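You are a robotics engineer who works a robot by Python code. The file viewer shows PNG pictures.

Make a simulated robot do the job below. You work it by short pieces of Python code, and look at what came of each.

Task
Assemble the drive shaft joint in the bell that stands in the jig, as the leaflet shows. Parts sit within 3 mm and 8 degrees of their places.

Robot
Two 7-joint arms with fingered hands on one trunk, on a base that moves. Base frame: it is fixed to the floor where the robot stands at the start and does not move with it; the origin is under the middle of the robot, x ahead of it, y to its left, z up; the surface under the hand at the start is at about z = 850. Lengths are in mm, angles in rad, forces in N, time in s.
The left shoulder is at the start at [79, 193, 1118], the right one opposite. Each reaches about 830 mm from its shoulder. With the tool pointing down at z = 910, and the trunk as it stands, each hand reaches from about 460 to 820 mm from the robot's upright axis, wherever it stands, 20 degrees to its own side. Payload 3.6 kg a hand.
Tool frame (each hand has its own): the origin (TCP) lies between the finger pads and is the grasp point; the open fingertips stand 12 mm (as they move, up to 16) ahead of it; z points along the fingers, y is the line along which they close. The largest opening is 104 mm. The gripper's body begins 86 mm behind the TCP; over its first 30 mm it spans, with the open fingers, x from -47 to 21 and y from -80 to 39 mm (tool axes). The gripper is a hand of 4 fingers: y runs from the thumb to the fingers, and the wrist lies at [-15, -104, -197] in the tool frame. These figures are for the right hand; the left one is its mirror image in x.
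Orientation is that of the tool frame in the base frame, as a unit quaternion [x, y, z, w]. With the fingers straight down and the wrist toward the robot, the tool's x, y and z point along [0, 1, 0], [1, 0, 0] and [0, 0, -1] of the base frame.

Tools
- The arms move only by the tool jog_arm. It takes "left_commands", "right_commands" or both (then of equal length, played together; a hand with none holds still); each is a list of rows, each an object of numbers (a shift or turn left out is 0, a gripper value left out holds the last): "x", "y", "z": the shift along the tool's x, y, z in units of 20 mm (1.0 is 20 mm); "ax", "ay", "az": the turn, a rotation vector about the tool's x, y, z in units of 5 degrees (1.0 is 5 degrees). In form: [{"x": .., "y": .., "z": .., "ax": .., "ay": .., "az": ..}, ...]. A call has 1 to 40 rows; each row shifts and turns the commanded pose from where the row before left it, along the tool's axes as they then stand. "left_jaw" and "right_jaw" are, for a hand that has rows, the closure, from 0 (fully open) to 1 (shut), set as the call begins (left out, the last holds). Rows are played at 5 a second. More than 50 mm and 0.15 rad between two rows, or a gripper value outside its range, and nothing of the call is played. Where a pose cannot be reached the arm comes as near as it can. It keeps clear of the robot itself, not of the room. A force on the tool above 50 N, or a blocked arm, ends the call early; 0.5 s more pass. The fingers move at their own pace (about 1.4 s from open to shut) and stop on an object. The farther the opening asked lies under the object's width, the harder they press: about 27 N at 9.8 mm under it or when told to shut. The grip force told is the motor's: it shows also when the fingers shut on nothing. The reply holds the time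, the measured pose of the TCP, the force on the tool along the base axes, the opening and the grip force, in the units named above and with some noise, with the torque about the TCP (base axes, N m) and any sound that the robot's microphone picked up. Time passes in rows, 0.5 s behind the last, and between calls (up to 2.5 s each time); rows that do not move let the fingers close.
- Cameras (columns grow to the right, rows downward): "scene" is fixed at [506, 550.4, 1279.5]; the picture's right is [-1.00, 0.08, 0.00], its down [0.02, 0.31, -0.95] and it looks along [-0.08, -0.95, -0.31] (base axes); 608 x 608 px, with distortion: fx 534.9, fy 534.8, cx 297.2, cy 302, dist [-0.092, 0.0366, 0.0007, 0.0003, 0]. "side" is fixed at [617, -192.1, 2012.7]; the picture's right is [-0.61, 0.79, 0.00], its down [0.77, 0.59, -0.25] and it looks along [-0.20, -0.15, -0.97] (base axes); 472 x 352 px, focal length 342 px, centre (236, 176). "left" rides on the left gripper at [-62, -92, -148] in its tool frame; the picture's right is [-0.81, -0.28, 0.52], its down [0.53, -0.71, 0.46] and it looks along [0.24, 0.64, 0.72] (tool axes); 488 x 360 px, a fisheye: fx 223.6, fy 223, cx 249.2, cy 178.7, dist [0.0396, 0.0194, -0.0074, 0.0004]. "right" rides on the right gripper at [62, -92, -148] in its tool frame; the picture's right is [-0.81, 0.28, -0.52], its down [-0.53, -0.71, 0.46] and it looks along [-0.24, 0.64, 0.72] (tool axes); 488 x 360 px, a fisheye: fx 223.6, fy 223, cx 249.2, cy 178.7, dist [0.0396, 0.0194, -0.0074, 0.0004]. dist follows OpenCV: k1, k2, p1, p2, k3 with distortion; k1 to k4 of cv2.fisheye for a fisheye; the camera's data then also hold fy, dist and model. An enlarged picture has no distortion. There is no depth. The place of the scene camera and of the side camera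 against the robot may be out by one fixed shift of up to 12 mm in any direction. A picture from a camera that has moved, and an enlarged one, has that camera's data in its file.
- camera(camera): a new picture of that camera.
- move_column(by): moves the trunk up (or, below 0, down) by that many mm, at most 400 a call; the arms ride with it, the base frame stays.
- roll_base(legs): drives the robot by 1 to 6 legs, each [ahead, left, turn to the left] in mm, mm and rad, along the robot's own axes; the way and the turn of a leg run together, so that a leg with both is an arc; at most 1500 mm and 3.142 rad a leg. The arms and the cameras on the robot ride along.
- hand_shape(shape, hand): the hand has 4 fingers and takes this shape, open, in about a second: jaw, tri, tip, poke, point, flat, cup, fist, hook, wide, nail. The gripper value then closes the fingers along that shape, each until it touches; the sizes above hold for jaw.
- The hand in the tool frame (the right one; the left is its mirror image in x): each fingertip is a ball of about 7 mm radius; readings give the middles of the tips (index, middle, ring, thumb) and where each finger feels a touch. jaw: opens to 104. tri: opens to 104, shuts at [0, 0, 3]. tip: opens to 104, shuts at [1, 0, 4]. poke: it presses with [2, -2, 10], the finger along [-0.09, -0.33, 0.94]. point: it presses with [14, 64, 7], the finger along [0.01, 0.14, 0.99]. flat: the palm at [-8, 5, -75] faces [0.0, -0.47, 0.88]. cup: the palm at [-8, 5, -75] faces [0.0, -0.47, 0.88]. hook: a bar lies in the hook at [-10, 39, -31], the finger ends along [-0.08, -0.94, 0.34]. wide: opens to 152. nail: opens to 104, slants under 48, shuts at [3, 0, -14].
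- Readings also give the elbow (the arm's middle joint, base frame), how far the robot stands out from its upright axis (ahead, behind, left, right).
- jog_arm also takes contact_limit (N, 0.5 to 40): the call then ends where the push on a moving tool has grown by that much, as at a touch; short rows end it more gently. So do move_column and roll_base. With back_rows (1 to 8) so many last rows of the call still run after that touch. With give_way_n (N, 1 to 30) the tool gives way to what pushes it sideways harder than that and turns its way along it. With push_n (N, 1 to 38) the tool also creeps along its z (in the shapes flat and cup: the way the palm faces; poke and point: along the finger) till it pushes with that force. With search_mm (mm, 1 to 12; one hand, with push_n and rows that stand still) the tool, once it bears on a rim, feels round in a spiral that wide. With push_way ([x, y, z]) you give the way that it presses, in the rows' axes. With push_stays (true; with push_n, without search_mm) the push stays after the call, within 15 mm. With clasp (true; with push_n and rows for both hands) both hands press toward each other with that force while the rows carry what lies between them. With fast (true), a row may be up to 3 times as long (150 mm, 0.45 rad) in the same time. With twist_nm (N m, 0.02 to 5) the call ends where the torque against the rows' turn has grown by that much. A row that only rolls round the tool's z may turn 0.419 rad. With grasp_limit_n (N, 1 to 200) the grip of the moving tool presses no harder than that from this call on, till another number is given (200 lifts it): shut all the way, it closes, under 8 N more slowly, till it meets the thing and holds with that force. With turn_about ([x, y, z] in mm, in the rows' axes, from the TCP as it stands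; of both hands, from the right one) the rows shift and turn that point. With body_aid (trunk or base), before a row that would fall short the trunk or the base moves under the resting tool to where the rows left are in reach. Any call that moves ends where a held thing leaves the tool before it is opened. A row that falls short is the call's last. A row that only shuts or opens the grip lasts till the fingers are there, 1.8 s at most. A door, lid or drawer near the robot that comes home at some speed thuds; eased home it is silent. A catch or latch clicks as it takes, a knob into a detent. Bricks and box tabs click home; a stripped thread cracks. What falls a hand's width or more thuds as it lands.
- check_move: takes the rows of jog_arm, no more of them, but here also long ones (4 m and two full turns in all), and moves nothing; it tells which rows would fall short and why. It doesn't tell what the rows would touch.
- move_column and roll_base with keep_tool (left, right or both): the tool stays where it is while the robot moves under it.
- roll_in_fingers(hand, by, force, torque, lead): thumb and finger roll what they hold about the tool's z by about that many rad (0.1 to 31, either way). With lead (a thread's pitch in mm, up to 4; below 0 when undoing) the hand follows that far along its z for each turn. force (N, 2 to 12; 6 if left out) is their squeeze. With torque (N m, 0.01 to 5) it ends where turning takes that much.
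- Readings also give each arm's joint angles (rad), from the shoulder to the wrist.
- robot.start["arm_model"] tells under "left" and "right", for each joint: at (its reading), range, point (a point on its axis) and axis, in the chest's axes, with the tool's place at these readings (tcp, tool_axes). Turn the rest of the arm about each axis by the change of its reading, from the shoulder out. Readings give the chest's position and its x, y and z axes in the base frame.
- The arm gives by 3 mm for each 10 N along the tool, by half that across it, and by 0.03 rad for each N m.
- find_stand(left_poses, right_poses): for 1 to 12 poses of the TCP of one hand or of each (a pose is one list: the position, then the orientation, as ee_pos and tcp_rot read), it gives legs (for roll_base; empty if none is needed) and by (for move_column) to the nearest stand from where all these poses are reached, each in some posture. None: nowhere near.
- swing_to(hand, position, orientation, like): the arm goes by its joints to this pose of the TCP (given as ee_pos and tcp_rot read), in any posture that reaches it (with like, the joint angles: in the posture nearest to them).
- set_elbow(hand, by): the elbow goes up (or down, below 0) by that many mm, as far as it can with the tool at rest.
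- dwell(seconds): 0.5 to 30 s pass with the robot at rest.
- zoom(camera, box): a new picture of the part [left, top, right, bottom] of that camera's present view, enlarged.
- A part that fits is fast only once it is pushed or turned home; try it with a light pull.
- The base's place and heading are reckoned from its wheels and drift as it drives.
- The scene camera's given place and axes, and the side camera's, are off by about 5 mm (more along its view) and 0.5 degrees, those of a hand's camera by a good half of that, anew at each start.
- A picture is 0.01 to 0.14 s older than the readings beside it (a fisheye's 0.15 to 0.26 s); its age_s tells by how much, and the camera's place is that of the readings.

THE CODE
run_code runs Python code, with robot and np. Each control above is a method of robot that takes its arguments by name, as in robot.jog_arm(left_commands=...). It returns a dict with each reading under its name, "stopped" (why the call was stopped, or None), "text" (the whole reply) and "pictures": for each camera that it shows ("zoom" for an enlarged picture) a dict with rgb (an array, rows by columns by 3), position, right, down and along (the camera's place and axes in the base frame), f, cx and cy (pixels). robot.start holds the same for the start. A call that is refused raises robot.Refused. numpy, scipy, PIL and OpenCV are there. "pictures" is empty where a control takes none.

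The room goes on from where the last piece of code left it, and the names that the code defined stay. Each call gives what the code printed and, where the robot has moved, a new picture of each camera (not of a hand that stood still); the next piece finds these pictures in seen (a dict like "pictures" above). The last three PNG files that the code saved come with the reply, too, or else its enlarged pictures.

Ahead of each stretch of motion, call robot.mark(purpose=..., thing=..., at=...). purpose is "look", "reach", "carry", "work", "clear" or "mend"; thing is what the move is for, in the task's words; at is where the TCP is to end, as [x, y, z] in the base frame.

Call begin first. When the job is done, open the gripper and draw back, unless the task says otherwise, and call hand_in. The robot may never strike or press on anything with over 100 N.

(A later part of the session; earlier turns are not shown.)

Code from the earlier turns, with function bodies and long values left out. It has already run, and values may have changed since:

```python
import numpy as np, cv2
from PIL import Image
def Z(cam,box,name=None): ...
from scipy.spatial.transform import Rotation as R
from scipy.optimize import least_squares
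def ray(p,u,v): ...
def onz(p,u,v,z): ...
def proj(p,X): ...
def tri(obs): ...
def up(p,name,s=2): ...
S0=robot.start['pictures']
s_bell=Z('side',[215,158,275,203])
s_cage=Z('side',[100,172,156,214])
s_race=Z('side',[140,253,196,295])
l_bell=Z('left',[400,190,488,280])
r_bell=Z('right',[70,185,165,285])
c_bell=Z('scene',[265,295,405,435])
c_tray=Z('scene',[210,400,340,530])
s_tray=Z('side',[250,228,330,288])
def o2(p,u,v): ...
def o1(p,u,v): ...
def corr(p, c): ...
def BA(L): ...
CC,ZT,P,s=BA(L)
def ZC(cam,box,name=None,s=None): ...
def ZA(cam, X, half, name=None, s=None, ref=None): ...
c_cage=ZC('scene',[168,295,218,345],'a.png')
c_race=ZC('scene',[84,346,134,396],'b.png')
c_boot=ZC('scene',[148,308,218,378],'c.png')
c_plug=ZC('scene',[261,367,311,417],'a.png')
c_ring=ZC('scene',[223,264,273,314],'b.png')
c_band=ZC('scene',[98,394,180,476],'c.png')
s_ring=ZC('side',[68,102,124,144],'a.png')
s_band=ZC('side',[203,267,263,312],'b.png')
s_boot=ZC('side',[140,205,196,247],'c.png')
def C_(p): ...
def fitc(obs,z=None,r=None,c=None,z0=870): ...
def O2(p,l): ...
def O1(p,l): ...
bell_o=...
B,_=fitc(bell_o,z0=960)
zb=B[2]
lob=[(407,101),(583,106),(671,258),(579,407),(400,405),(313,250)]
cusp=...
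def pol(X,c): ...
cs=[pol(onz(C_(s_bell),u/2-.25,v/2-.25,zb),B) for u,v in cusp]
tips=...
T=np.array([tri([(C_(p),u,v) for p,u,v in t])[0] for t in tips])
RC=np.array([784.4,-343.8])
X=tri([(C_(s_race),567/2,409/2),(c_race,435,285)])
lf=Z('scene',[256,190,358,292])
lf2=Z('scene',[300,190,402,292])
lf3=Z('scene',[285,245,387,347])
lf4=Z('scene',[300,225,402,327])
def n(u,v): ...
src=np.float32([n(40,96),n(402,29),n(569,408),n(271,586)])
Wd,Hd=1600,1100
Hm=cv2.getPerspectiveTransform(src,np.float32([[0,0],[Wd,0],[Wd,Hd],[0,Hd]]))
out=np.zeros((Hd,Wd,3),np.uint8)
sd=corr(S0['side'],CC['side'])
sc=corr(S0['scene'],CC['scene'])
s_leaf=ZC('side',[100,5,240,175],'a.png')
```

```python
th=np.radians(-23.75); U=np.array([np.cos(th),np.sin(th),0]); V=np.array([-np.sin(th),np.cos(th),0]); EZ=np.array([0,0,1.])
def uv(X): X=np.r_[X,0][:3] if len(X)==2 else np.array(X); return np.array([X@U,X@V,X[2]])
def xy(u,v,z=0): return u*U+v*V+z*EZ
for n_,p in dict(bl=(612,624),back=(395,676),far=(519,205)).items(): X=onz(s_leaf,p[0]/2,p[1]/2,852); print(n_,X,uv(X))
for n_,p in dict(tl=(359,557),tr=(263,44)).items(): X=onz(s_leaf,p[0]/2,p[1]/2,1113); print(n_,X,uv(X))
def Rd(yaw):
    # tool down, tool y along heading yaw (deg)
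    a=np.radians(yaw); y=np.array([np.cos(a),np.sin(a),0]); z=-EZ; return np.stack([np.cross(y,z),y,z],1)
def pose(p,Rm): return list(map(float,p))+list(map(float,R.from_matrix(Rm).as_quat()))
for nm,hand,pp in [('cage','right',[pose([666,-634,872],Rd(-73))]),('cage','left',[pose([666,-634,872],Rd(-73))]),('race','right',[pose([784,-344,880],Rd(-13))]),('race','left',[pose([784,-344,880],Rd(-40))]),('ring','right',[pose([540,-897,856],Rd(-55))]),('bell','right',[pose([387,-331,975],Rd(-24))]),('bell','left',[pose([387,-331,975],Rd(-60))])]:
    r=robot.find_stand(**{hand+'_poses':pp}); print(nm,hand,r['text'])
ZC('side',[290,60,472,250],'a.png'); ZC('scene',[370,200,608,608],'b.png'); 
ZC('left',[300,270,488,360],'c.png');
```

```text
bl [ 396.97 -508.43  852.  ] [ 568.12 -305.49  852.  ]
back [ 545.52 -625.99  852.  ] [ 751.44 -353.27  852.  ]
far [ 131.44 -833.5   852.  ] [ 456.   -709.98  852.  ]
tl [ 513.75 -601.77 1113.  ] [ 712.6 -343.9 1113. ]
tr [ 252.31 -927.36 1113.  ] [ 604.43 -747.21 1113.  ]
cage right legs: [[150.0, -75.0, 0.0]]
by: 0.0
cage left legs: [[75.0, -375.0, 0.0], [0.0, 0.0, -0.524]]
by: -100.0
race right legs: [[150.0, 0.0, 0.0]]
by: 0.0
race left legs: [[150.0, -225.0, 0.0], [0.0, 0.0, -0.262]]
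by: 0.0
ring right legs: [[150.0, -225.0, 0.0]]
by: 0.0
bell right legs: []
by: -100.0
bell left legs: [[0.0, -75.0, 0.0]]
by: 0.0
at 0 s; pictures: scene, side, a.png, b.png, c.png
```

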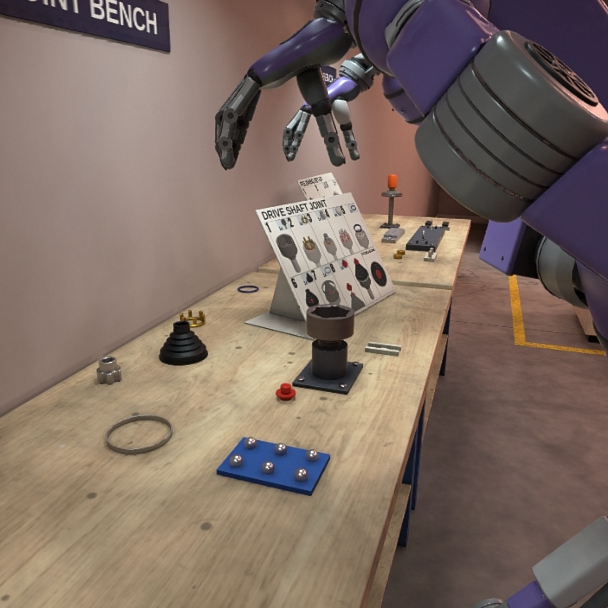

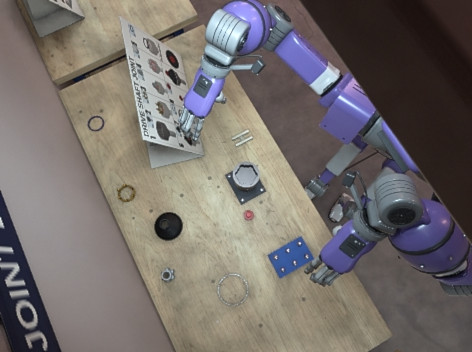

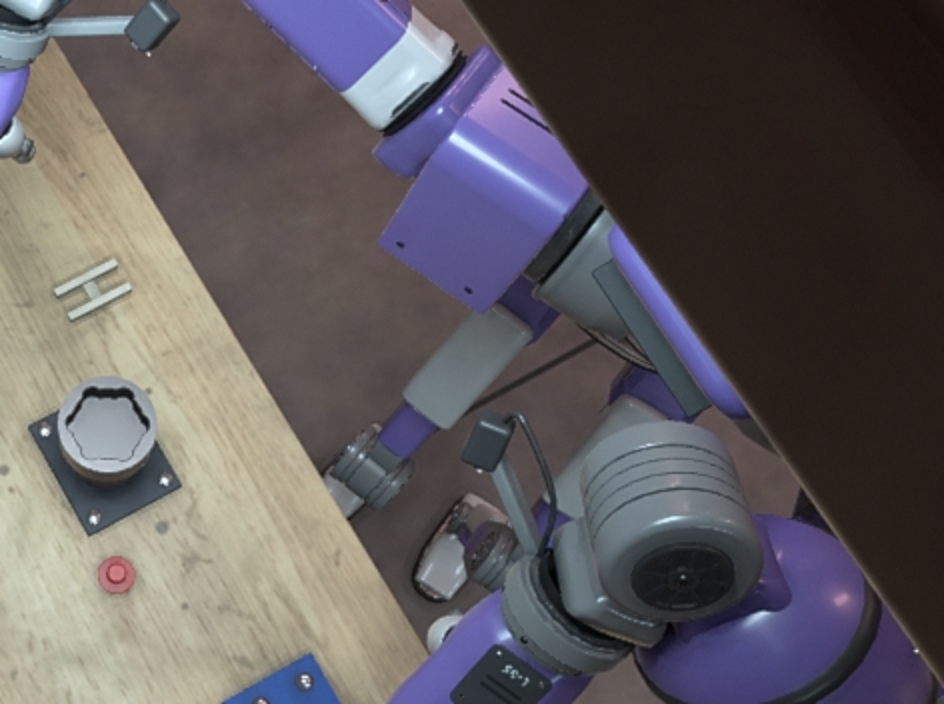

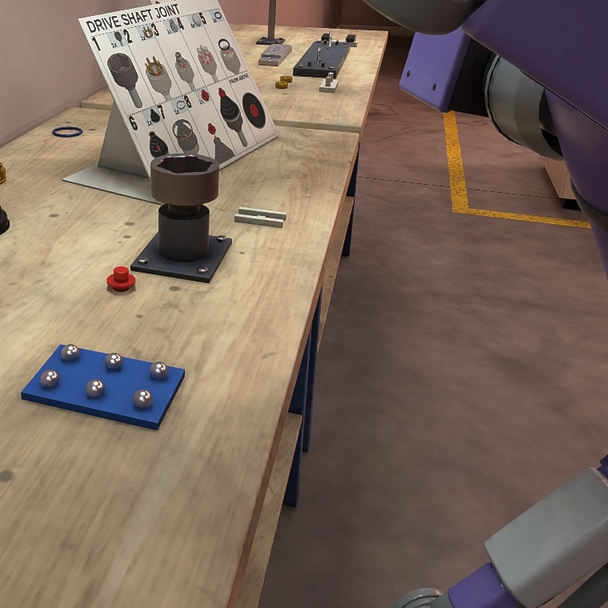

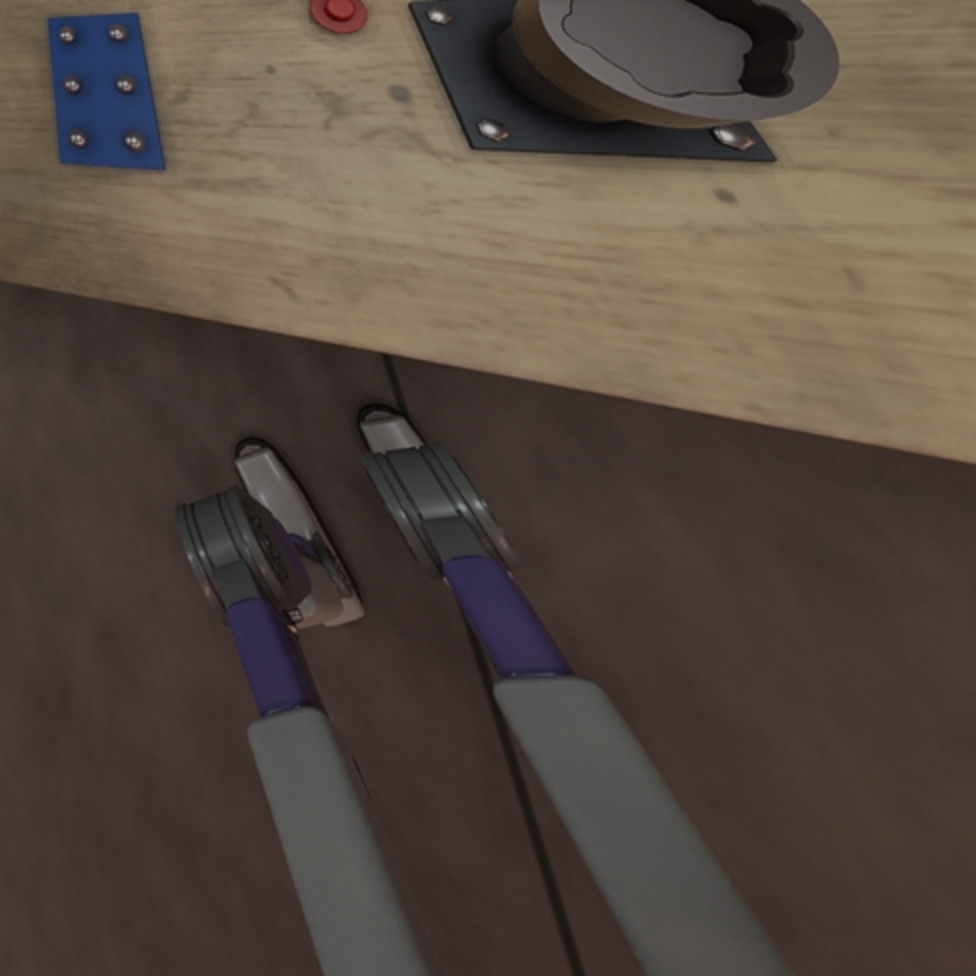

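```python
za=ZC('side',[290,60,472,250]); zb_=ZC('scene',[370,200,608,608]); zc=ZC('left',[300,270,488,360])
print('kneeR',tri([o2(za,368,466),o2(zc,440,505)]),'kneeL',tri([o2(za,490,555),o2(zc,228,555)]))
print('toeL',onz(zc,250/2,440/2,20),onz(za,425/2,598/2,20),'toeR',onz(zc,378/2,406/2,20))
for p in [(291,505),(306,450),(347,256)]: print('leg',uv(onz(zb_,*p,0)))
o,d=ray(zb_,302,416)
for z in (150,200,250,300): print(z,uv(onz(zb_,302,416,z)),uv(onz(zb_,258,606,z)))
print('chest corner',tri([o2(za,482,312),o1(zb_,443,111)]),tri([o2(za,380,242),o1(zb_,399,90)]))
ZC('scene',[360,400,480,608],'a.png')
ZC('right',[0,250,110,360],'b.png');
```

```text
kneeR (array([  99.81, -106.73,  408.43]), [0.8, 0.8]) kneeL (array([238.13,   9.88, 858.94]), [9.4, 9.4])
toeL [89.24 95.58 20.  ] [ 96.65 105.34  20.  ] toeR [  88.74 -108.64   20.  ]
leg [ 384.61 -710.51    0.  ]
leg [ 377.21 -904.86    0.  ]
leg [  375.49 -2062.44     0.  ]
150 [ 386.21 -829.58  150.  ] [ 386.5  -295.97  150.  ]
200 [ 380.05 -761.3   200.  ] [ 380.33 -251.41  200.  ]
250 [ 373.9  -693.01  250.  ] [ 374.16 -206.85  250.  ]
300 [ 367.74 -624.73  300.  ] [ 367.99 -162.29  300.  ]
chest corner (array([ 164.64, -140.08, 1086.24]), [0.4, 0.4]) (array([ 166.34, -235.71, 1085.36]), [1.8, 1.8])
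at 0 s; pictures: a.png, b.png
```

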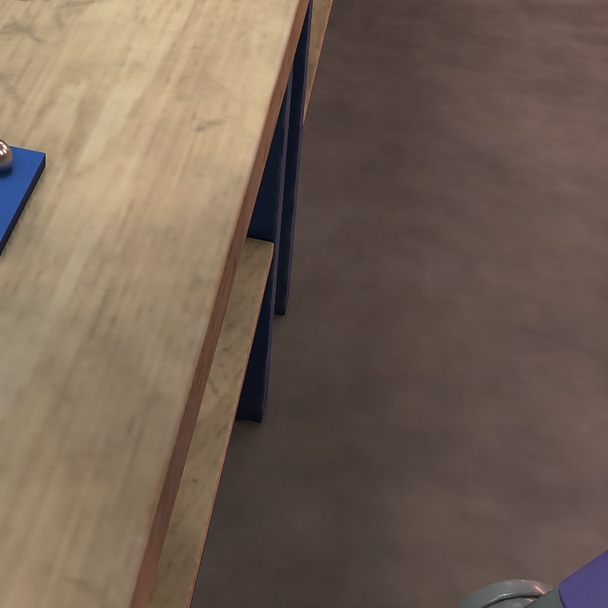

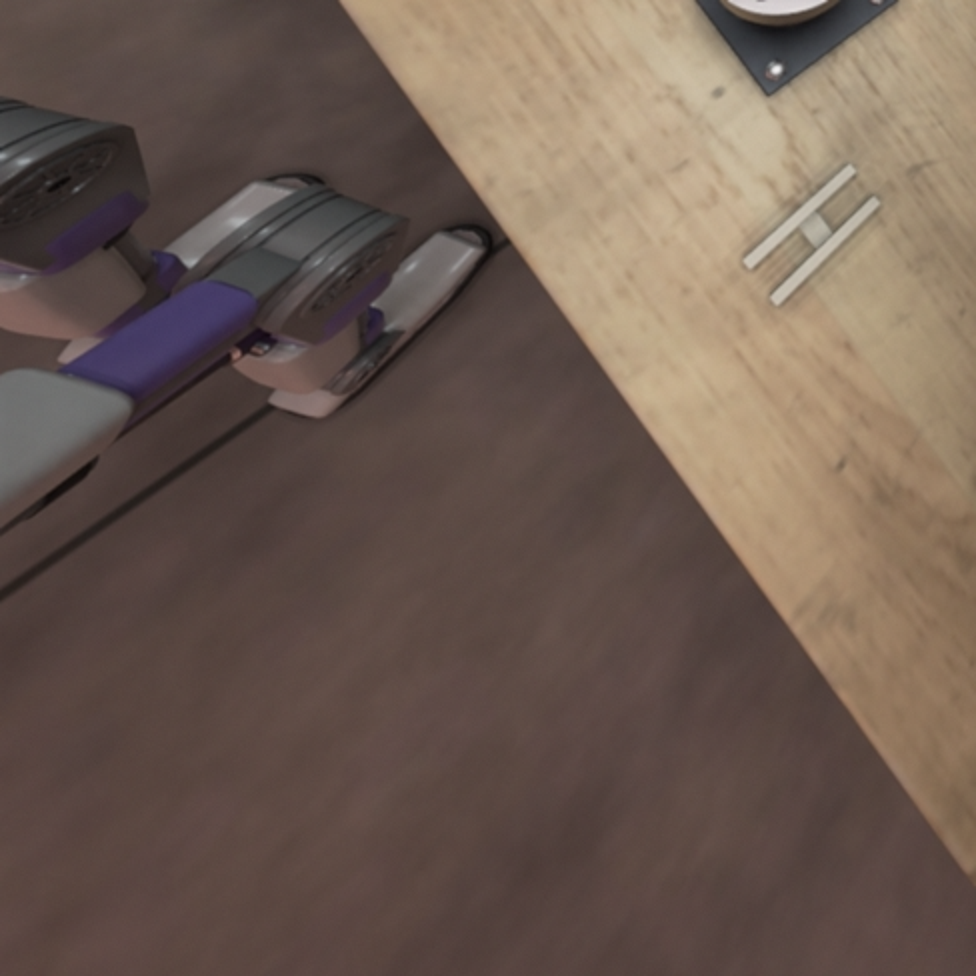

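```python
AM=robot.start['arm_model']
def rotm(a,t):
    a=a/np.linalg.norm(a); K=np.array([[0,-a[2],a[1]],[a[2],0,-a[0]],[-a[1],a[0],0]]); return np.eye(3)+np.sin(t)*K+(1-np.cos(t))*K@K
def orth(A): U_,_,Vt=np.linalg.svd(A); return U_@Vt
MM={h:dict(at=np.array(AM[h]['at']),rng=np.array(AM[h]['range']),pt=np.array(AM[h]['point']),ax=np.array(AM[h]['axis']),tcp=np.array(AM[h]['tcp']),Rt=orth(np.array(AM[h]['tool_axes']).T)) for h in AM}
def fk(h,q,ch):
    m=MM[h]; Rm=ch[1].copy(); t=ch[0].copy(); pts=[];axs=[]
    for i in range(7):
        p=Rm@m['pt'][i]+t; a=Rm@m['ax'][i]; pts.append(p); axs.append(a/np.linalg.norm(a))
        Ri=rotm(a,q[i]-m['at'][i]); Rm=Ri@Rm; t=Ri@(t-p)+p
    return Rm@m['tcp']+t,Rm@m['Rt'],np.array(pts),np.array(axs)
def chest(r): return np.array(r['chest position'],float),orth(np.array(r['chest axes']).T)
ch0=chest(robot.start)
for h in MM:
    p,Rm,pts,_=fk(h,MM[h]['at'],ch0); print(p,robot.start[h+'_ee_pos'],Rm.round(2).tolist(),pts[3],robot.start[h+'_elbow'],pts[5])
def ik(h,p,Rm,ch,q0,elbow=None,it=60):
    m=MM[h]; q=np.array(q0,float); lo,hi=m['rng'].T
    for k in range(it):
        P_,R_,pts,axs=fk(h,q,ch)
        e=np.r_[(p-P_)/300,R.from_matrix(Rm@R_.T).as_rotvec()]
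        if np.abs(e).max()<1e-4: break
        J=np.vstack([np.cross(axs,P_-pts).T/300,axs.T])
        dq=J.T@np.linalg.solve(J@J.T+1e-3*np.eye(6),e)
        act=((q>=hi-1e-6)&(dq>0))|((q<=lo+1e-6)&(dq<0))
        if act.any():
            J=J*(~act); dq=J.T@np.linalg.solve(J@J.T+1e-3*np.eye(6),e)
        dq*=min(1,0.4/np.abs(dq).max()); q=np.clip(q+dq,lo,hi)
    P_,R_,pts,axs=fk(h,q,ch)
    return q,np.linalg.norm(p-P_)+300*np.linalg.norm(R.from_matrix(Rm@R_.T).as_rotvec()),pts
def mkchest(u,v,head,x,z,tilt):
    Rz=rotm(EZ,np.radians(head)+th); return xy(u,v)+Rz@np.array([x,0,z]),Rz@rotm(np.array([0,1.,0]),np.radians(tilt))
def Rb(yaw): return Rd(yaw+np.degrees(th))
# leaflet board as point cloud + support
LB=np.array([[568,-305,852],[456,-710,852],[604,-747,1113],[713,-344,1113.]])
LBp=np.array([xy(*((1-a)*((1-b)*LB[0]+b*LB[3])+a*((1-b)*LB[1]+b*LB[2]))) for a in np.linspace(0,1,30) for b in np.linspace(0,1,20)]+[xy(*(np.array([751,-353,852])*(1-b)+b*np.array([685,-340,1060])+a*np.array([-110,-404,0]))) for a in np.linspace(0,1,20) for b in np.linspace(0,1,12)])
def segd(A,B_,Q):
    d=B_-A; t=np.clip((Q-A)@d/(d@d+1e-9),0,1); return np.linalg.norm(Q-A-t[:,None]*d,axis=1).min()
def clear(h,p,Rm,pts):
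    sx=1 if h=='right' else -1
    T=lambda x,y,z:p+Rm@np.array([sx*x,y,z])
    caps=[(pts[1],pts[3],60),(pts[3],pts[5],58),(pts[5],T(-15,-40,-120),58),(T(-15,-20,-100),T(-10,20,-70),45),(T(62,-92,-148),T(62,-100,-160),25),(T(-10,50,-50),T(-10,45,0),25)]
    return min(segd(a,b,LBp)-r for a,b,r in caps)
rng=np.random.default_rng(0)
def sols(h,p,Rm,ch,n=14):
    out=[]; m=MM[h]; lo,hi=m['rng'].T
    for i in range(n):
        q0=np.array([rng.uniform(0.3,2.4),rng.uniform(0,1.5),rng.uniform(-1.5,1.5),rng.uniform(.4,2),rng.uniform(0.3,2.4),rng.uniform(-1.9,-.5),rng.uniform(-1,1)])
        q,e,pts=ik(h,p,Rm,ch,q0,it=40)
        if e<1: out.append((q,np.minimum(q-lo,hi-q).min(),clear(h,p,Rm,pts),pts))
    return out
def best(h,p,Rm,ch,n=14):
    s=sols(h,p,Rm,ch,n)
    if not s: return None
    return max(s,key=lambda a:min(a[1]*100,a[2],60))
KP=[('cage','left',(865,-312,872),-49.5),('race','left',(856,1.5,888),0),('bell-60','left',(487,-147,985),-60),('bell0','left',(487,-147,985),0),('bell40','left',(487,-147,985),40),('bellhi','left',(487,-147,1080),-30),('tray','left',(433,122,866),0),('tray-40','left',(433,122,866),-40),('band','left',(693,142,858),0),('plug','left',(533,-43,870),-20),('ring','right',(856,-603,858),-15),('bellR','right',(487,-147,985),40)]
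def study(ch,KP=KP):
    for n_,h,p,yw in KP:
        b=best(h,xy(*p),Rb(yw),ch)
        print(' ',n_,None if b is None else (round(b[1],2),round(b[2]),b[0].round(2),uv(b[3][3]).round()))
for a in [(120,-200,0,61,1128,31.6),(170,-200,0,30,1300,8)]:
    print(a); study(mkchest(*a))
```

```text
[ 481.4   -53.5  1248.95] [480.7, -52.1, 1249.5] [[-0.0, 1.0, -0.0], [1.0, 0.0, -0.0], [-0.0, -0.0, -1.0]] [ 347.22  195.9  1278.96] [348.2, 196.7, 1277.4] [ 377.06  -38.5  1446.25]
[ 389.08 -455.1  1234.99] [389.1, -453.1, 1234.9] [[0.0, 1.0, 0.0], [1.0, -0.0, 0.0], [0.0, -0.0, -1.0]] [  80.82 -487.3  1227.38] [79.4, -488.9, 1227.8] [ 284.68 -470.1  1432.21]
(120, -200, 0, 61, 1128, 31.6)
  cage None
  race (np.float64(0.77), 260, array([ 1.74,  0.4 , -0.79,  1.  ,  0.69, -1.24,  0.37]), array([ 479.,   95., 1025.]))
  bell-60 (np.float64(0.07), 148, array([ 1.41,  0.48, -0.45,  2.44,  1.28, -1.91,  0.36]), array([429., 125., 951.]))
  bell0 None
  bell40 (np.float64(0.13), 208, array([ 2.57,  0.34, -1.68,  2.35,  1.6 , -1.88,  2.63]), array([ 473.,   69., 1246.]))
  bellhi (np.float64(0.11), 195, array([ 2.05,  0.6 , -0.78,  2.41,  1.46, -1.9 ,  1.12]), array([ 468.,  152., 1119.]))
  tray None
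  tray-40 (np.float64(0.11), 391, array([ 0.56,  2.3 , -0.83,  2.41,  0.66,  0.18,  0.78]), array([ 216.,  239., 1310.]))
  band (np.float64(0.7), 379, array([ 1.13,  0.96, -0.39,  1.76,  0.85, -1.3 ,  0.39]), array([324., 241., 974.]))
  plug (np.float64(0.02), 232, array([ 1.02,  0.96, -0.55,  2.49,  0.78, -1.52,  0.72]), array([307., 239., 957.]))
  ring (np.float64(0.56), -49, array([ 1.78,  0.54, -0.69,  0.59,  0.73, -1.04,  0.17]), array([ 467., -536., 1045.]))
  bellR (np.float64(0.15), 58, array([ 1.79,  0.3 , -1.02,  2.36,  1.01, -1.85,  1.03]), array([ 491., -461., 1032.]))
(170, -200, 0, 30, 1300, 8)
  cage None
  race (np.float64(0.79), 260, array([ 1.33,  0.44, -1.57,  0.83,  1.01, -0.66,  0.67]), array([ 494.,   99., 1188.]))
  bell-60 (np.float64(0.06), 148, array([ 0.14,  0.15, -0.25,  2.45,  0.6 , -1.84, -0.42]), array([249.,  32., 988.]))
  bell0 None
  bell40 (np.float64(0.09), 208, array([ 1.66,  0.24, -2.  ,  2.34,  1.04, -1.92,  2.85]), array([ 528.,   41., 1269.]))
  bellhi None
  tray (np.float64(0.2), 415, array([ 0.35,  1.59, -1.35,  2.31, -0.32, -0.75,  1.81]), array([ 231.,  305., 1278.]))
  tray-40 (np.float64(0.39), 391, array([ 0.64,  1.65, -1.52,  2.12,  0.25, -0.08,  0.75]), array([ 223.,  306., 1294.]))
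  band (np.float64(0.97), 379, array([ 0.78,  1.05, -1.07,  1.54,  0.71, -0.68,  0.72]), array([ 337.,  250., 1163.]))
  plug (np.float64(0.29), 232, array([ 0.11,  0.83, -0.6 ,  2.22,  0.3 , -1.07,  0.58]), array([ 237.,  213., 1075.]))
  ring None
  bellR (np.float64(0.15), 190, array([ 0.15, -0.06, -0.68,  2.36, -0.03, -1.77, -0.04]), array([ 246., -354.,  987.]))
at 0 s; pictures: none, as the robot has not moved
```

```python
ST=robot.start
def cur(h,r=None):
    r=r or ST; return np.array(r[h+'_ee_pos'],float),R.from_quat(r[h+'_tcp_rot']).as_matrix()
def row(p0,R0,p1,R1):
    d=R0.T@(p1-p0)/20; w=np.degrees(R.from_matrix(R0.T@R1).as_rotvec())/5
    return dict(x=float(d[0]),y=float(d[1]),z=float(d[2]),ax=float(w[0]),ay=float(w[1]),az=float(w[2]))
def virt(stand,p,Rm):
    u0,v0,hd=stand; Rz=rotm(EZ,np.radians(hd)+th); return Rz.T@(p-xy(u0,v0)),Rz.T@Rm
def vcheck(h,stand,seq):
    p0,R0=cur(h); rows=[]
    for s_ in seq:
        p,Rm=virt(stand,xy(*s_[:3]),Rb(s_[3]) if np.isscalar(s_[3]) else s_[3]); rows.append(row(p0,R0,p,Rm)); p0,R0=p,Rm
    return robot.check_move(**{h+'_commands':rows})
r=vcheck('left',(150,-490,0),[(800,-250,1000,-49.5),(865,-312,872,-49.5),(800,-250,1020,-55),(487,-147,1030,-60),(487,-147,980,-60),(487,-147,1030,-60),(856,1.5,950,0),(856,1.5,888,0)])
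print(r)
```

```text
{'stopped': None, 'text': 'left hand would fall short: row 7, 8 (row 7: the arm is stretched; short by 12.0 mm and 0.035 rad; the last pose is in reach with the trunk moved by -50.0 mm; with body_aid the robot looks for a place from which the rows are in reach)\nleft fingertips at the last pose, as now bent (base frame): [[765.0, 485.0, 884.0], [766.0, 502.0, 883.0], [767.0, 519.0, 887.0], [648.0, 491.0, 885.0]]', 'left hand would fall short': 'row 7, 8 (row 7: the arm is stretched; short by 12.0 mm and 0.035 rad; the last pose is in reach with the trunk moved by -50.0 mm; with body_aid the robot looks for a place from which the rows are in reach)', 'left fingertips at the last pose, as now bent (base frame)': [[765.0, 485.0, 884.0], [766.0, 502.0, 883.0], [767.0, 519.0, 887.0], [648.0, 491.0, 885.0]], 'pictures': {}}
at 0 s; pictures: scene, side
```

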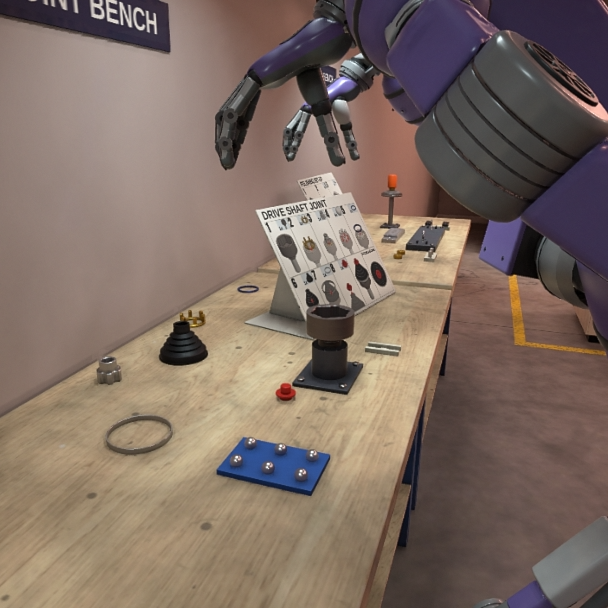

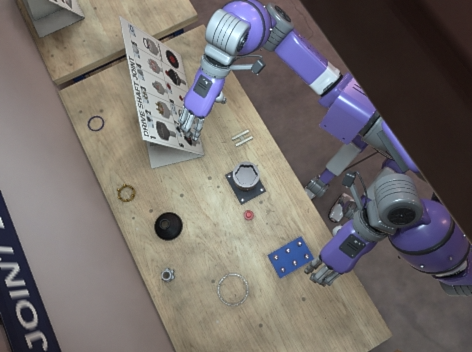

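```python
def short(r,h): return r.get(h+' hand would fall short','ok')
T0=(650,-150,1080,-30)
tests={
'cage':[(800,-250,1000,-49.5),(865,-312,872,-49.5),(800,-250,1020,-55),(487,-147,1030,-60),(487,-147,980,-60)],
'race':[T0,(856,1.5,950,11),(856,1.5,886,11),(800,-20,1020,0),(487,-147,1040,-60),(487,-147,975,-60)],
'ball-60':[T0,(433,167,930,-30),(433,167,866,-30),(433,100,1020,-45),(474,-170,1020,-60),(474,-170,982,-60)],
'ball-90':[T0,(433,122,930,-30),(433,122,866,-30),(433,100,1020,-65),(474,-124,1020,-100),(474,-124,982,-100)],
'ball-20':[T0,(523,167,930,-20),(523,167,866,-20),(500,100,1020,-20),(487,-173,1020,-20),(487,-173,982,-20)],
'boot':[T0,(787,-141,910,-30),(787,-141,1060,-30),(487,-147,1070,-60),(487,-147,1020,-60)],
'band':[T0,(693,142,858,-20),(693,142,1060,-30),(487,-147,1060,-60),(487,-147,965,-60)],
'plug':[T0,(533,-43,868,-50),(533,-43,1060,-50),(487,-147,1070,-60),(487,-147,1040,-60)]}
for stand in [(150,-490,0),(170,-470,0),(170,-490,-10),(150,-430,-15)]:
    print(stand)
    for k,s_ in tests.items(): print('  ',k,short(vcheck('left',stand,s_),'left')[:170])
    print('   ring',short(vcheck('right',stand,[(600,-603,1200,0),(856,-603,1150,0),(856,-603,858,0)]),'right')[:170])
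```

```text
(150, -490, 0)
   cage ok
   race ok
   ball-60 ok
   ball-90 ok
   ball-20 ok
   boot ok
   band row 2, 3, 4 (row 2: the arm is stretched; short by 18.0 mm and 0.0 rad; another posture of the arm reaches the last pose; with body_aid the robot looks for a place from w
   plug ok
   ring row 1, 2, 3 (row 1: the arm would meet the other arm; short by 26.0 mm and 0.0 rad; another posture of the arm reaches the last pose; with body_aid the robot looks for a 
(170, -470, 0)
   cage ok
   race ok
   ball-60 ok
   ball-90 ok
   ball-20 row 5, 6 (row 5: joint 4 at its end (1 is at the shoulder); short by 11.0 mm and 0.0 rad; the last pose is in reach with the trunk moved by -100.0 mm; with body_aid the r
   boot ok
   band row 3 (row 3: the arm is stretched; short by 61.0 mm and 0.052 rad; another posture of the arm reaches the last pose; with body_aid the robot looks for a place from which
   plug ok
   ring row 2, 3 (row 2: the arm would meet the other arm; short by 245.0 mm and 0.0 rad; another posture of the arm reaches the last pose; with body_aid the robot looks for a pl
(170, -490, -10)
   cage ok
   race ok
   ball-60 ok
   ball-90 ok
   ball-20 row 6 (row 6: joint 4 at its end (1 is at the shoulder); short by 36.0 mm and 0.0 rad; the last pose is in reach with the trunk moved by -50.0 mm; with body_aid the robot
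   boot ok
   band row 3 (row 3: the arm is stretched; short by 132.0 mm and 0.122 rad; another posture of the arm reaches the last pose; with body_aid the robot looks for a place from whic
   plug ok
   ring row 1, 2, 3 (row 1: the arm would meet the other arm; short by 83.0 mm and 0.035 rad; another posture of the arm reaches the last pose; with body_aid the robot looks for 
(150, -430, -15)
   cage ok
   race ok
   ball-60 ok
   ball-90 ok
   ball-20 row 5, 6 (row 5: joint 4 at its end (1 is at the shoulder); short by 43.0 mm and 0.0 rad; the last pose is in reach with the trunk moved by -150.0 mm; with body_aid the r
   boot ok
   band ok
   plug ok
   ring row 1, 2, 3 (row 1: the arm would meet the other arm; short by 81.0 mm and 0.052 rad; another posture of the arm reaches the last pose; with body_aid the robot looks for
at 0 s; pictures: scene, side
```

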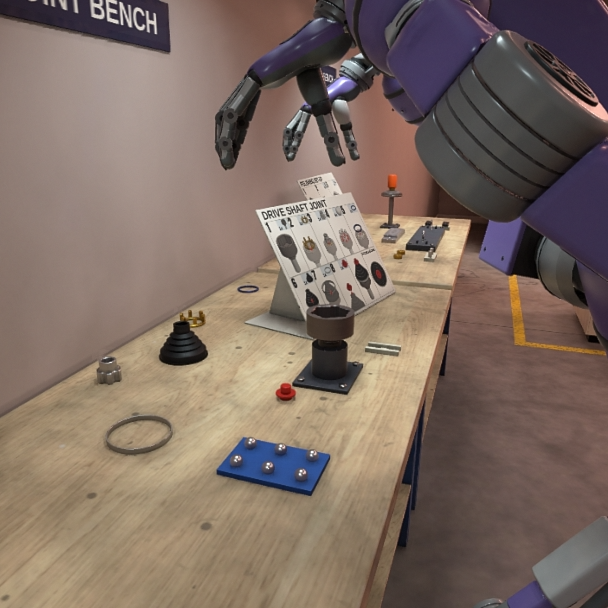

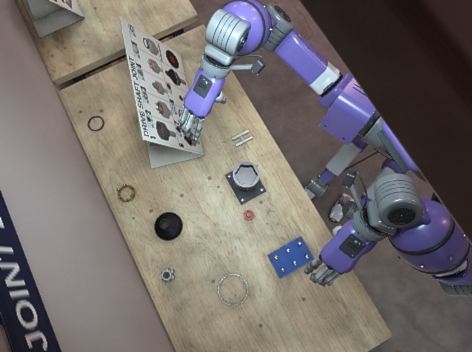

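```python
import time, re
def probe(el,dist,h='right'):
    sh=np.array([79,-193,1118.]); d=np.array([np.cos(np.radians(el)),0,np.sin(np.radians(el))])
    Rm=rotm(np.array([0,1.,0]),-np.radians(el+30))@Rd(0)
    w=sh+d*dist; p=w-Rm@np.array([-15,-104,-197.])
    p0,R0=cur(h); t=short(robot.check_move(**{h+'_commands':[row(p0,R0,p,Rm)]}),h)
    m=re.search(r'trunk moved by (-?[\d.]+)',t)
    return 0 if t=='ok' else (float(m.group(1)) if m else t[:150])
t0=time.time()
for el in (75,40,0,-20):
    print(el,[(d,probe(el,d)) for d in (580,590,600,610,620,640,660,680,700,720,740,760)],time.time()-t0)
```

```text
75 [(580, 50.0), (590, 50.0), (600, 50.0), (610, 100.0), (620, 100.0), (640, 100.0), (660, 150.0), (680, 150.0), (700, 150.0), (720, 150.0), (740, 150.0), (760, 'row 1 (row 1: joint 2 at its end (1 is at the shoulder); short by 372.0 mm and 0.82 rad; no clear posture reaches the last pose from here; with body_a')] 3.6783342361450195
40 [(580, 'row 1 (row 1: joint 2 at its end (1 is at the shoulder); short by 67.0 mm and 0.14 rad; another posture of the arm reaches the last pose; with body_ai'), (590, 'row 1 (row 1: joint 2 at its end (1 is at the shoulder); short by 80.0 mm and 0.175 rad; another posture of the arm reaches the last pose; with body_a'), (600, 'row 1 (row 1: joint 2 at its end (1 is at the shoulder); short by 93.0 mm and 0.192 rad; another posture of the arm reaches the last pose; with body_a'), (610, 50.0), (620, 50.0), (640, 100.0), (660, 150.0), (680, 150.0), (700, 150.0), (720, 150.0), (740, 150.0), (760, 150.0)] 7.346525192260742
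0 [(580, 'row 1 (row 1: joint 2 at its end (1 is at the shoulder); short by 60.0 mm and 0.052 rad; another posture of the arm reaches the last pose; with body_a'), (590, 'row 1 (row 1: joint 2 at its end (1 is at the shoulder); short by 71.0 mm and 0.052 rad; another posture of the arm reaches the last pose; with body_a'), (600, 'row 1 (row 1: joint 2 at its end (1 is at the shoulder); short by 83.0 mm and 0.07 rad; another posture of the arm reaches the last pose; with body_ai'), (610, -50.0), (620, 'row 1 (row 1: joint 2 at its end (1 is at the shoulder); short by 107.0 mm and 0.105 rad; no clear posture reaches the last pose from here; it does wi'), (640, 'row 1 (row 1: joint 2 at its end (1 is at the shoulder); short by 130.0 mm and 0.105 rad; no clear posture reaches the last pose from here; it does wi'), (660, 'row 1 (row 1: joint 2 at its end (1 is at the shoulder); short by 155.0 mm and 0.122 rad; no clear posture reaches the last pose from here; it does wi'), (680, 'row 1 (row 1: joint 2 at its end (1 is at the shoulder); short by 177.0 mm and 0.14 rad; no clear posture reaches the last pose from here; it does wit'), (700, 'row 1 (row 1: joint 2 at its end (1 is at the shoulder); short by 201.0 mm and 0.157 rad; no clear posture reaches the last pose from here; it does wi'), (720, 'row 1 (row 1: joint 2 at its end (1 is at the shoulder); short by 224.0 mm and 0.175 rad; no clear posture reaches the last pose from here; it does wi'), (740, 'row 1 (row 1: joint 2 at its end (1 is at the shoulder); short by 248.0 mm and 0.175 rad; no clear posture reaches the last pose from here; it does wi'), (760, 'row 1 (row 1: joint 2 at its end (1 is at the shoulder); short by 274.0 mm and 0.192 rad; no clear posture reaches the last pose from here; it does wi')] 11.34096360206604
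-20 [(580, 'row 1 (row 1: joint 1, 2 at its end (1 is at the shoulder); short by 61.0 mm and 0.017 rad; another posture of the arm reaches the last pose; with bod'), (590, 'row 1 (row 1: joint 1, 2 at its end (1 is at the shoulder); short by 72.0 mm and 0.017 rad; another posture of the arm reaches the last pose; with bod'), (600, 'row 1 (row 1: joint 1, 2 at its end (1 is at the shoulder); short by 82.0 mm and 0.017 rad; another posture of the arm reaches the last pose; with bod'), (610, -150.0), (620, -150.0), (640, -200.0), (660, -250.0), (680, -200.0), (700, -250.0), (720, -300.0), (740, -300.0), (760, -300.0)] 15.35504150390625
at 0 s; pictures: scene, side
```

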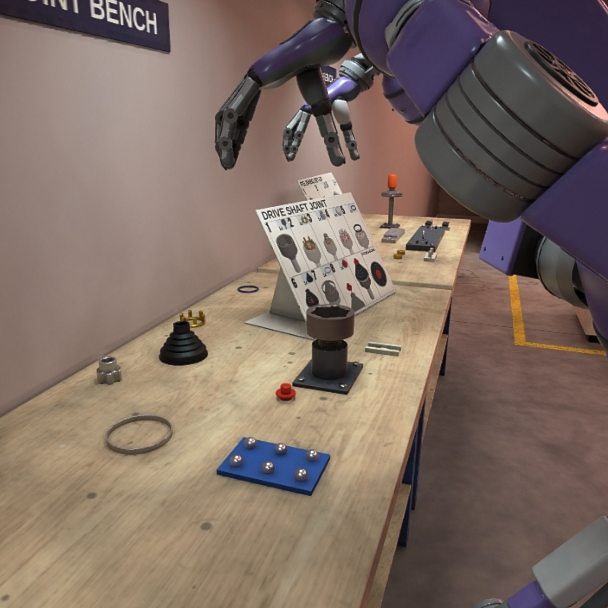

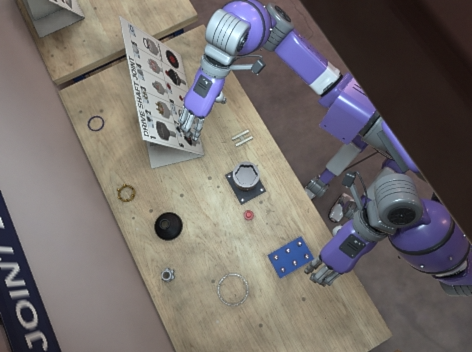

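```python
w1=ZC('scene',[80,0,190,110],'a.png'); w2=ZC('side',[0,170,110,290],'b.png'); w3=ZC('right',[370,0,488,120],'c.png')
```

```text
at 0 s; pictures: a.png, b.png, c.png
```

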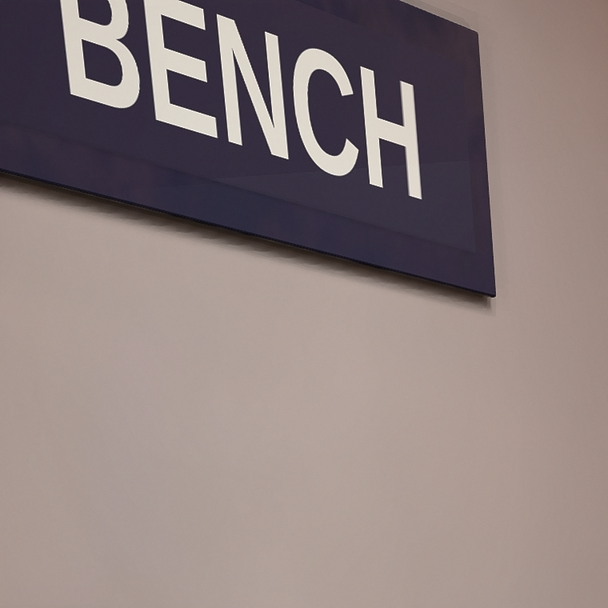

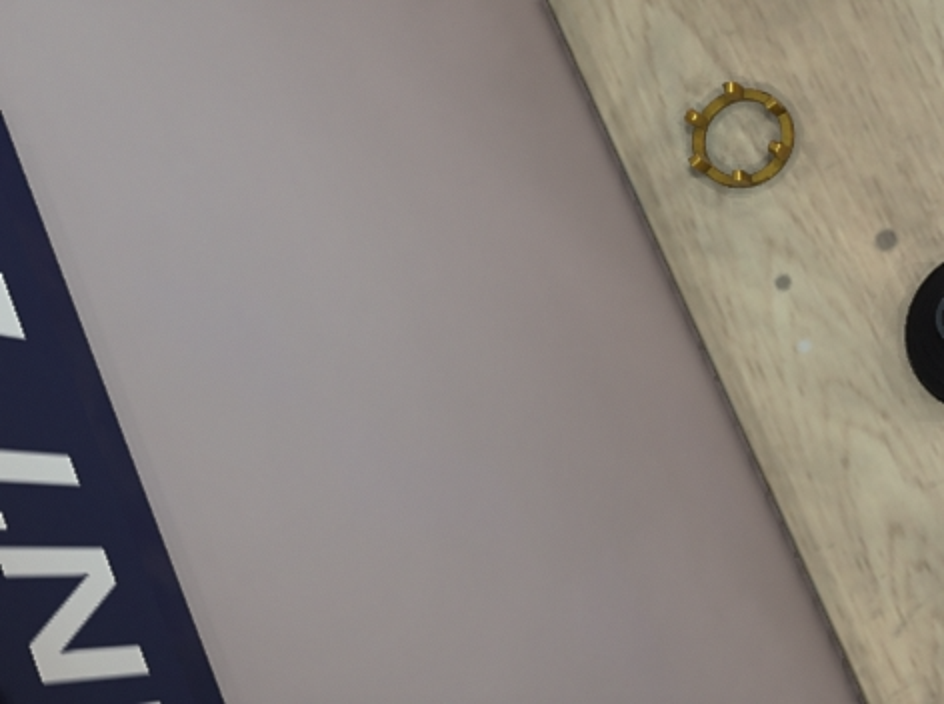

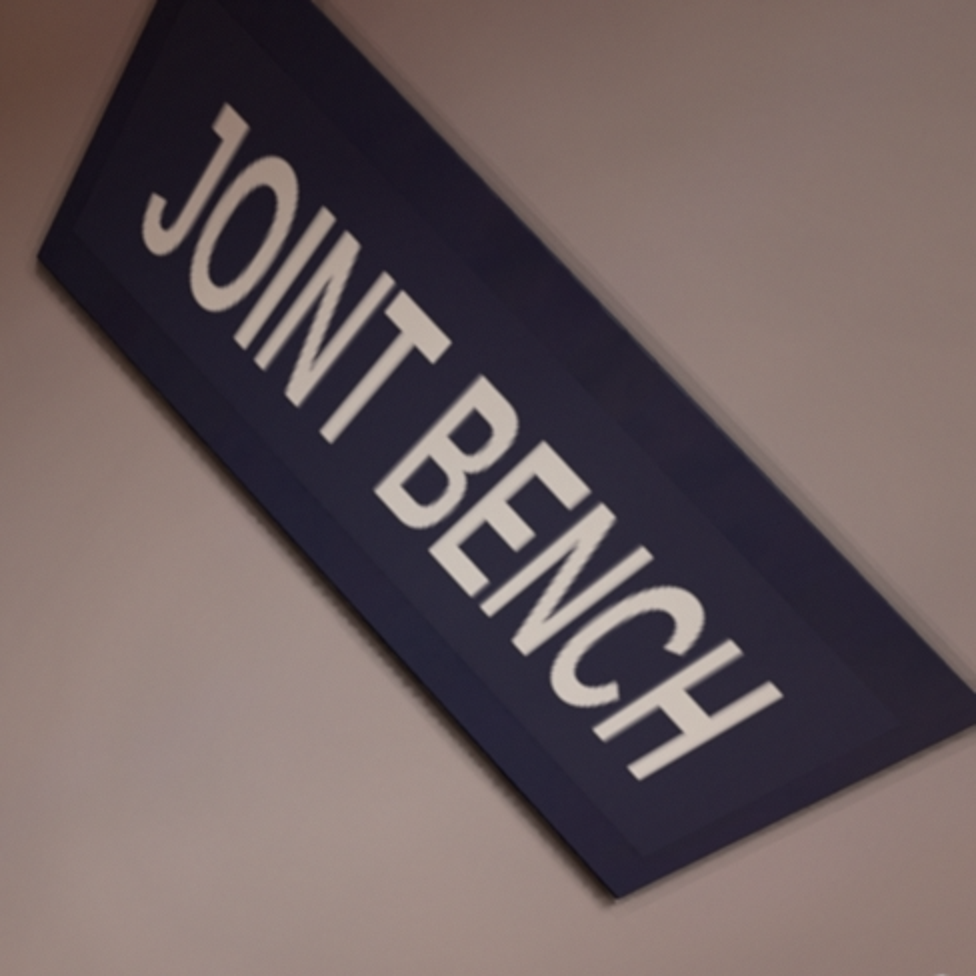

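```python
for a,b in [((495,296),(618,897)),((70,96),(375,492)),((422,198),(640,780))]:
    X,e=tri([o1(w1,*a),o2(w3,*b)]); print(uv(X),e)
def manifold(h,p,Rm,ch,q0,step=0.12,n=45):
    m=MM[h]; lo,hi=m['rng'].T
    q,e,pts=ik(h,p,Rm,ch,q0)
    if e>1: return []
    out=[(q,pts)]
    for sg in (1,-1):
        qq=q.copy(); prev=None; br=[]
        for i in range(n):
            P_,R_,pts,axs=fk(h,qq,ch); J=np.vstack([np.cross(axs,P_-pts).T/300,axs.T]); nv=np.linalg.svd(J)[2][-1]
            nv=nv*(sg*np.sign(nv[2]) if prev is None else np.sign(nv@prev)); prev=nv
            q2=qq+step*nv
            if (q2<lo).any() or (q2>hi).any(): break
            qq,e,pts=ik(h,p,Rm,ch,q2,it=8)
            if e>1: break
            br.append((qq,pts))
        out=out+br if sg==1 else br[::-1]+out
    return out
def rep(h,p,yw,ch,seeds=([1.2,1.2,-1.2,1.2,0.8,-0.8,0.6],[1.5,1.0,-0.5,2.0,1.2,-1.6,0.4],[1.2,2.0,-1.2,1.0,1.5,0.,-0.5]),show=False):
    Rm=Rb(yw) if np.isscalar(yw) else yw; p=xy(*p); lo,hi=MM[h]['rng'].T
    for s_ in seeds:
        M=manifold(h,p,Rm,ch,s_)
        if M: break
    if not M: return None
    A=[(round(clear(h,p,Rm,pts)),round(float(np.minimum(q-lo,hi-q).min()),2),uv(pts[3]).round().tolist(),q.round(2).tolist()) for q,pts in M]
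    if show:
        for a in A[::3]: print('    ',a)
    return A
for stand in [(220,-520,0,61,1128,31.6),(220,-520,0,50,1208,24),(230,-600,0,50,1208,24),(220,-520,15,50,1208,24),(230,-560,0,40,1268,15)]:
    ch=mkchest(*stand); print(stand)
    for yw in (0,45,60,75,90):
        A=rep('right',(856,-603,858),yw,ch)
        print('  ',yw,None if A is None else max(A))
```

```text
[ 933.21 -396.21 1450.17] [0.2, 0.2]
[ 935.39 -143.09 1478.96] [0.3, 0.3]
[ 933.14 -346.49 1479.33] [0.3, 0.3]
(220, -520, 0, 61, 1128, 31.6)
   0 (1, 0.77, [576.0, -848.0, 1064.0], [1.92, 0.54, -1.48, 1.56, 0.83, -1.24, 1.12])
   45 (28, 1.01, [565.0, -866.0, 1061.0], [1.9, 0.6, -1.41, 1.39, 1.4, -0.92, -0.02])
   60 (30, 0.97, [572.0, -855.0, 1065.0], [1.92, 0.56, -1.42, 1.24, 1.67, -0.96, -0.48])
   75 (21, 0.89, [584.0, -834.0, 1079.0], [1.99, 0.49, -1.52, 1.05, 1.97, -1.05, -0.91])
   90 (-9, 0.66, [598.0, -798.0, 1090.0], [2.04, 0.37, -1.63, 0.79, 2.2, -1.22, -1.3])
(220, -520, 0, 50, 1208, 24)
   0 (6, 0.07, [593.0, -766.0, 1247.0], [2.22, 0.23, -2.49, 1.41, 1.06, -0.58, 1.67])
   45 (24, 0.02, [590.0, -789.0, 1235.0], [2.19, 0.3, -2.55, 1.22, 2.78, -0.24, -0.73])
   60 (18, 0.0, [590.0, -796.0, 1209.0], [2.09, 0.33, -2.41, 1.05, 2.86, -0.5, -1.12])
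   75 (2, 0.02, [593.0, -782.0, 1180.0], [1.99, 0.29, -2.29, 0.82, 2.85, -0.79, -1.38])
   90 (-34, 0.07, [596.0, -694.0, 1145.0], [1.89, -0.12, 2.5, 0.37, -1.79, -1.33, -1.91])
(230, -600, 0, 50, 1208, 24)
   0 (13, 0.16, [610.0, -795.0, 1235.0], [2.17, 0.07, -2.4, 1.34, 1.12, -0.7, 1.69])
   45 (37, 0.02, [608.0, -816.0, 1237.0], [2.19, 0.13, -2.54, 1.22, 2.49, -0.18, -0.3])
   60 (38, 0.05, [609.0, -827.0, 1213.0], [2.1, 0.17, -2.43, 1.07, 2.81, -0.4, -0.93])
   75 (28, 0.18, [609.0, -827.0, 1176.0], [1.97, 0.18, -2.2, 0.85, 2.68, -0.71, -1.18])
   90 (-12, 0.16, [607.0, -784.0, 1145.0], [1.86, 0.05, -2.11, 0.48, 2.71, -1.06, -1.5])
(220, -520, 15, 50, 1208, 24)
   0 (23, 0.06, [627.0, -793.0, 1249.0], [2.27, 0.66, -2.5, 1.67, 0.84, -0.72, 1.79])
   45 (42, 0.04, [616.0, -824.0, 1239.0], [2.26, 0.76, -2.52, 1.5, 1.91, -0.2, -0.02])
   60 (49, 0.02, [621.0, -814.0, 1235.0], [2.23, 0.73, -2.54, 1.37, 2.8, -0.34, -1.09])
   75 (46, 0.02, [625.0, -809.0, 1215.0], [2.14, 0.72, -2.42, 1.2, 2.85, -0.61, -1.38])
   90 (29, 0.02, [632.0, -791.0, 1195.0], [2.05, 0.66, -2.33, 1.0, 2.84, -0.88, -1.61])
(230, -560, 0, 40, 1268, 15)
   0 (12, 0.04, [603.0, -759.0, 1260.0], [1.9, 0.07, -2.53, 1.23, 1.02, -0.55, 1.78])
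   45 (33, 0.01, [600.0, -790.0, 1245.0], [1.85, 0.17, -2.54, 1.05, 2.85, -0.19, -0.78])
   60 (23, 0.09, [595.0, -800.0, 1213.0], [1.74, 0.22, -2.31, 0.87, 2.77, -0.47, -1.1])
   75 (1, 0.04, [592.0, -772.0, 1183.0], [1.63, 0.13, -2.22, 0.55, 2.82, -0.81, -1.43])
   90 None
at 0 s; pictures: none, as the robot has not moved
```

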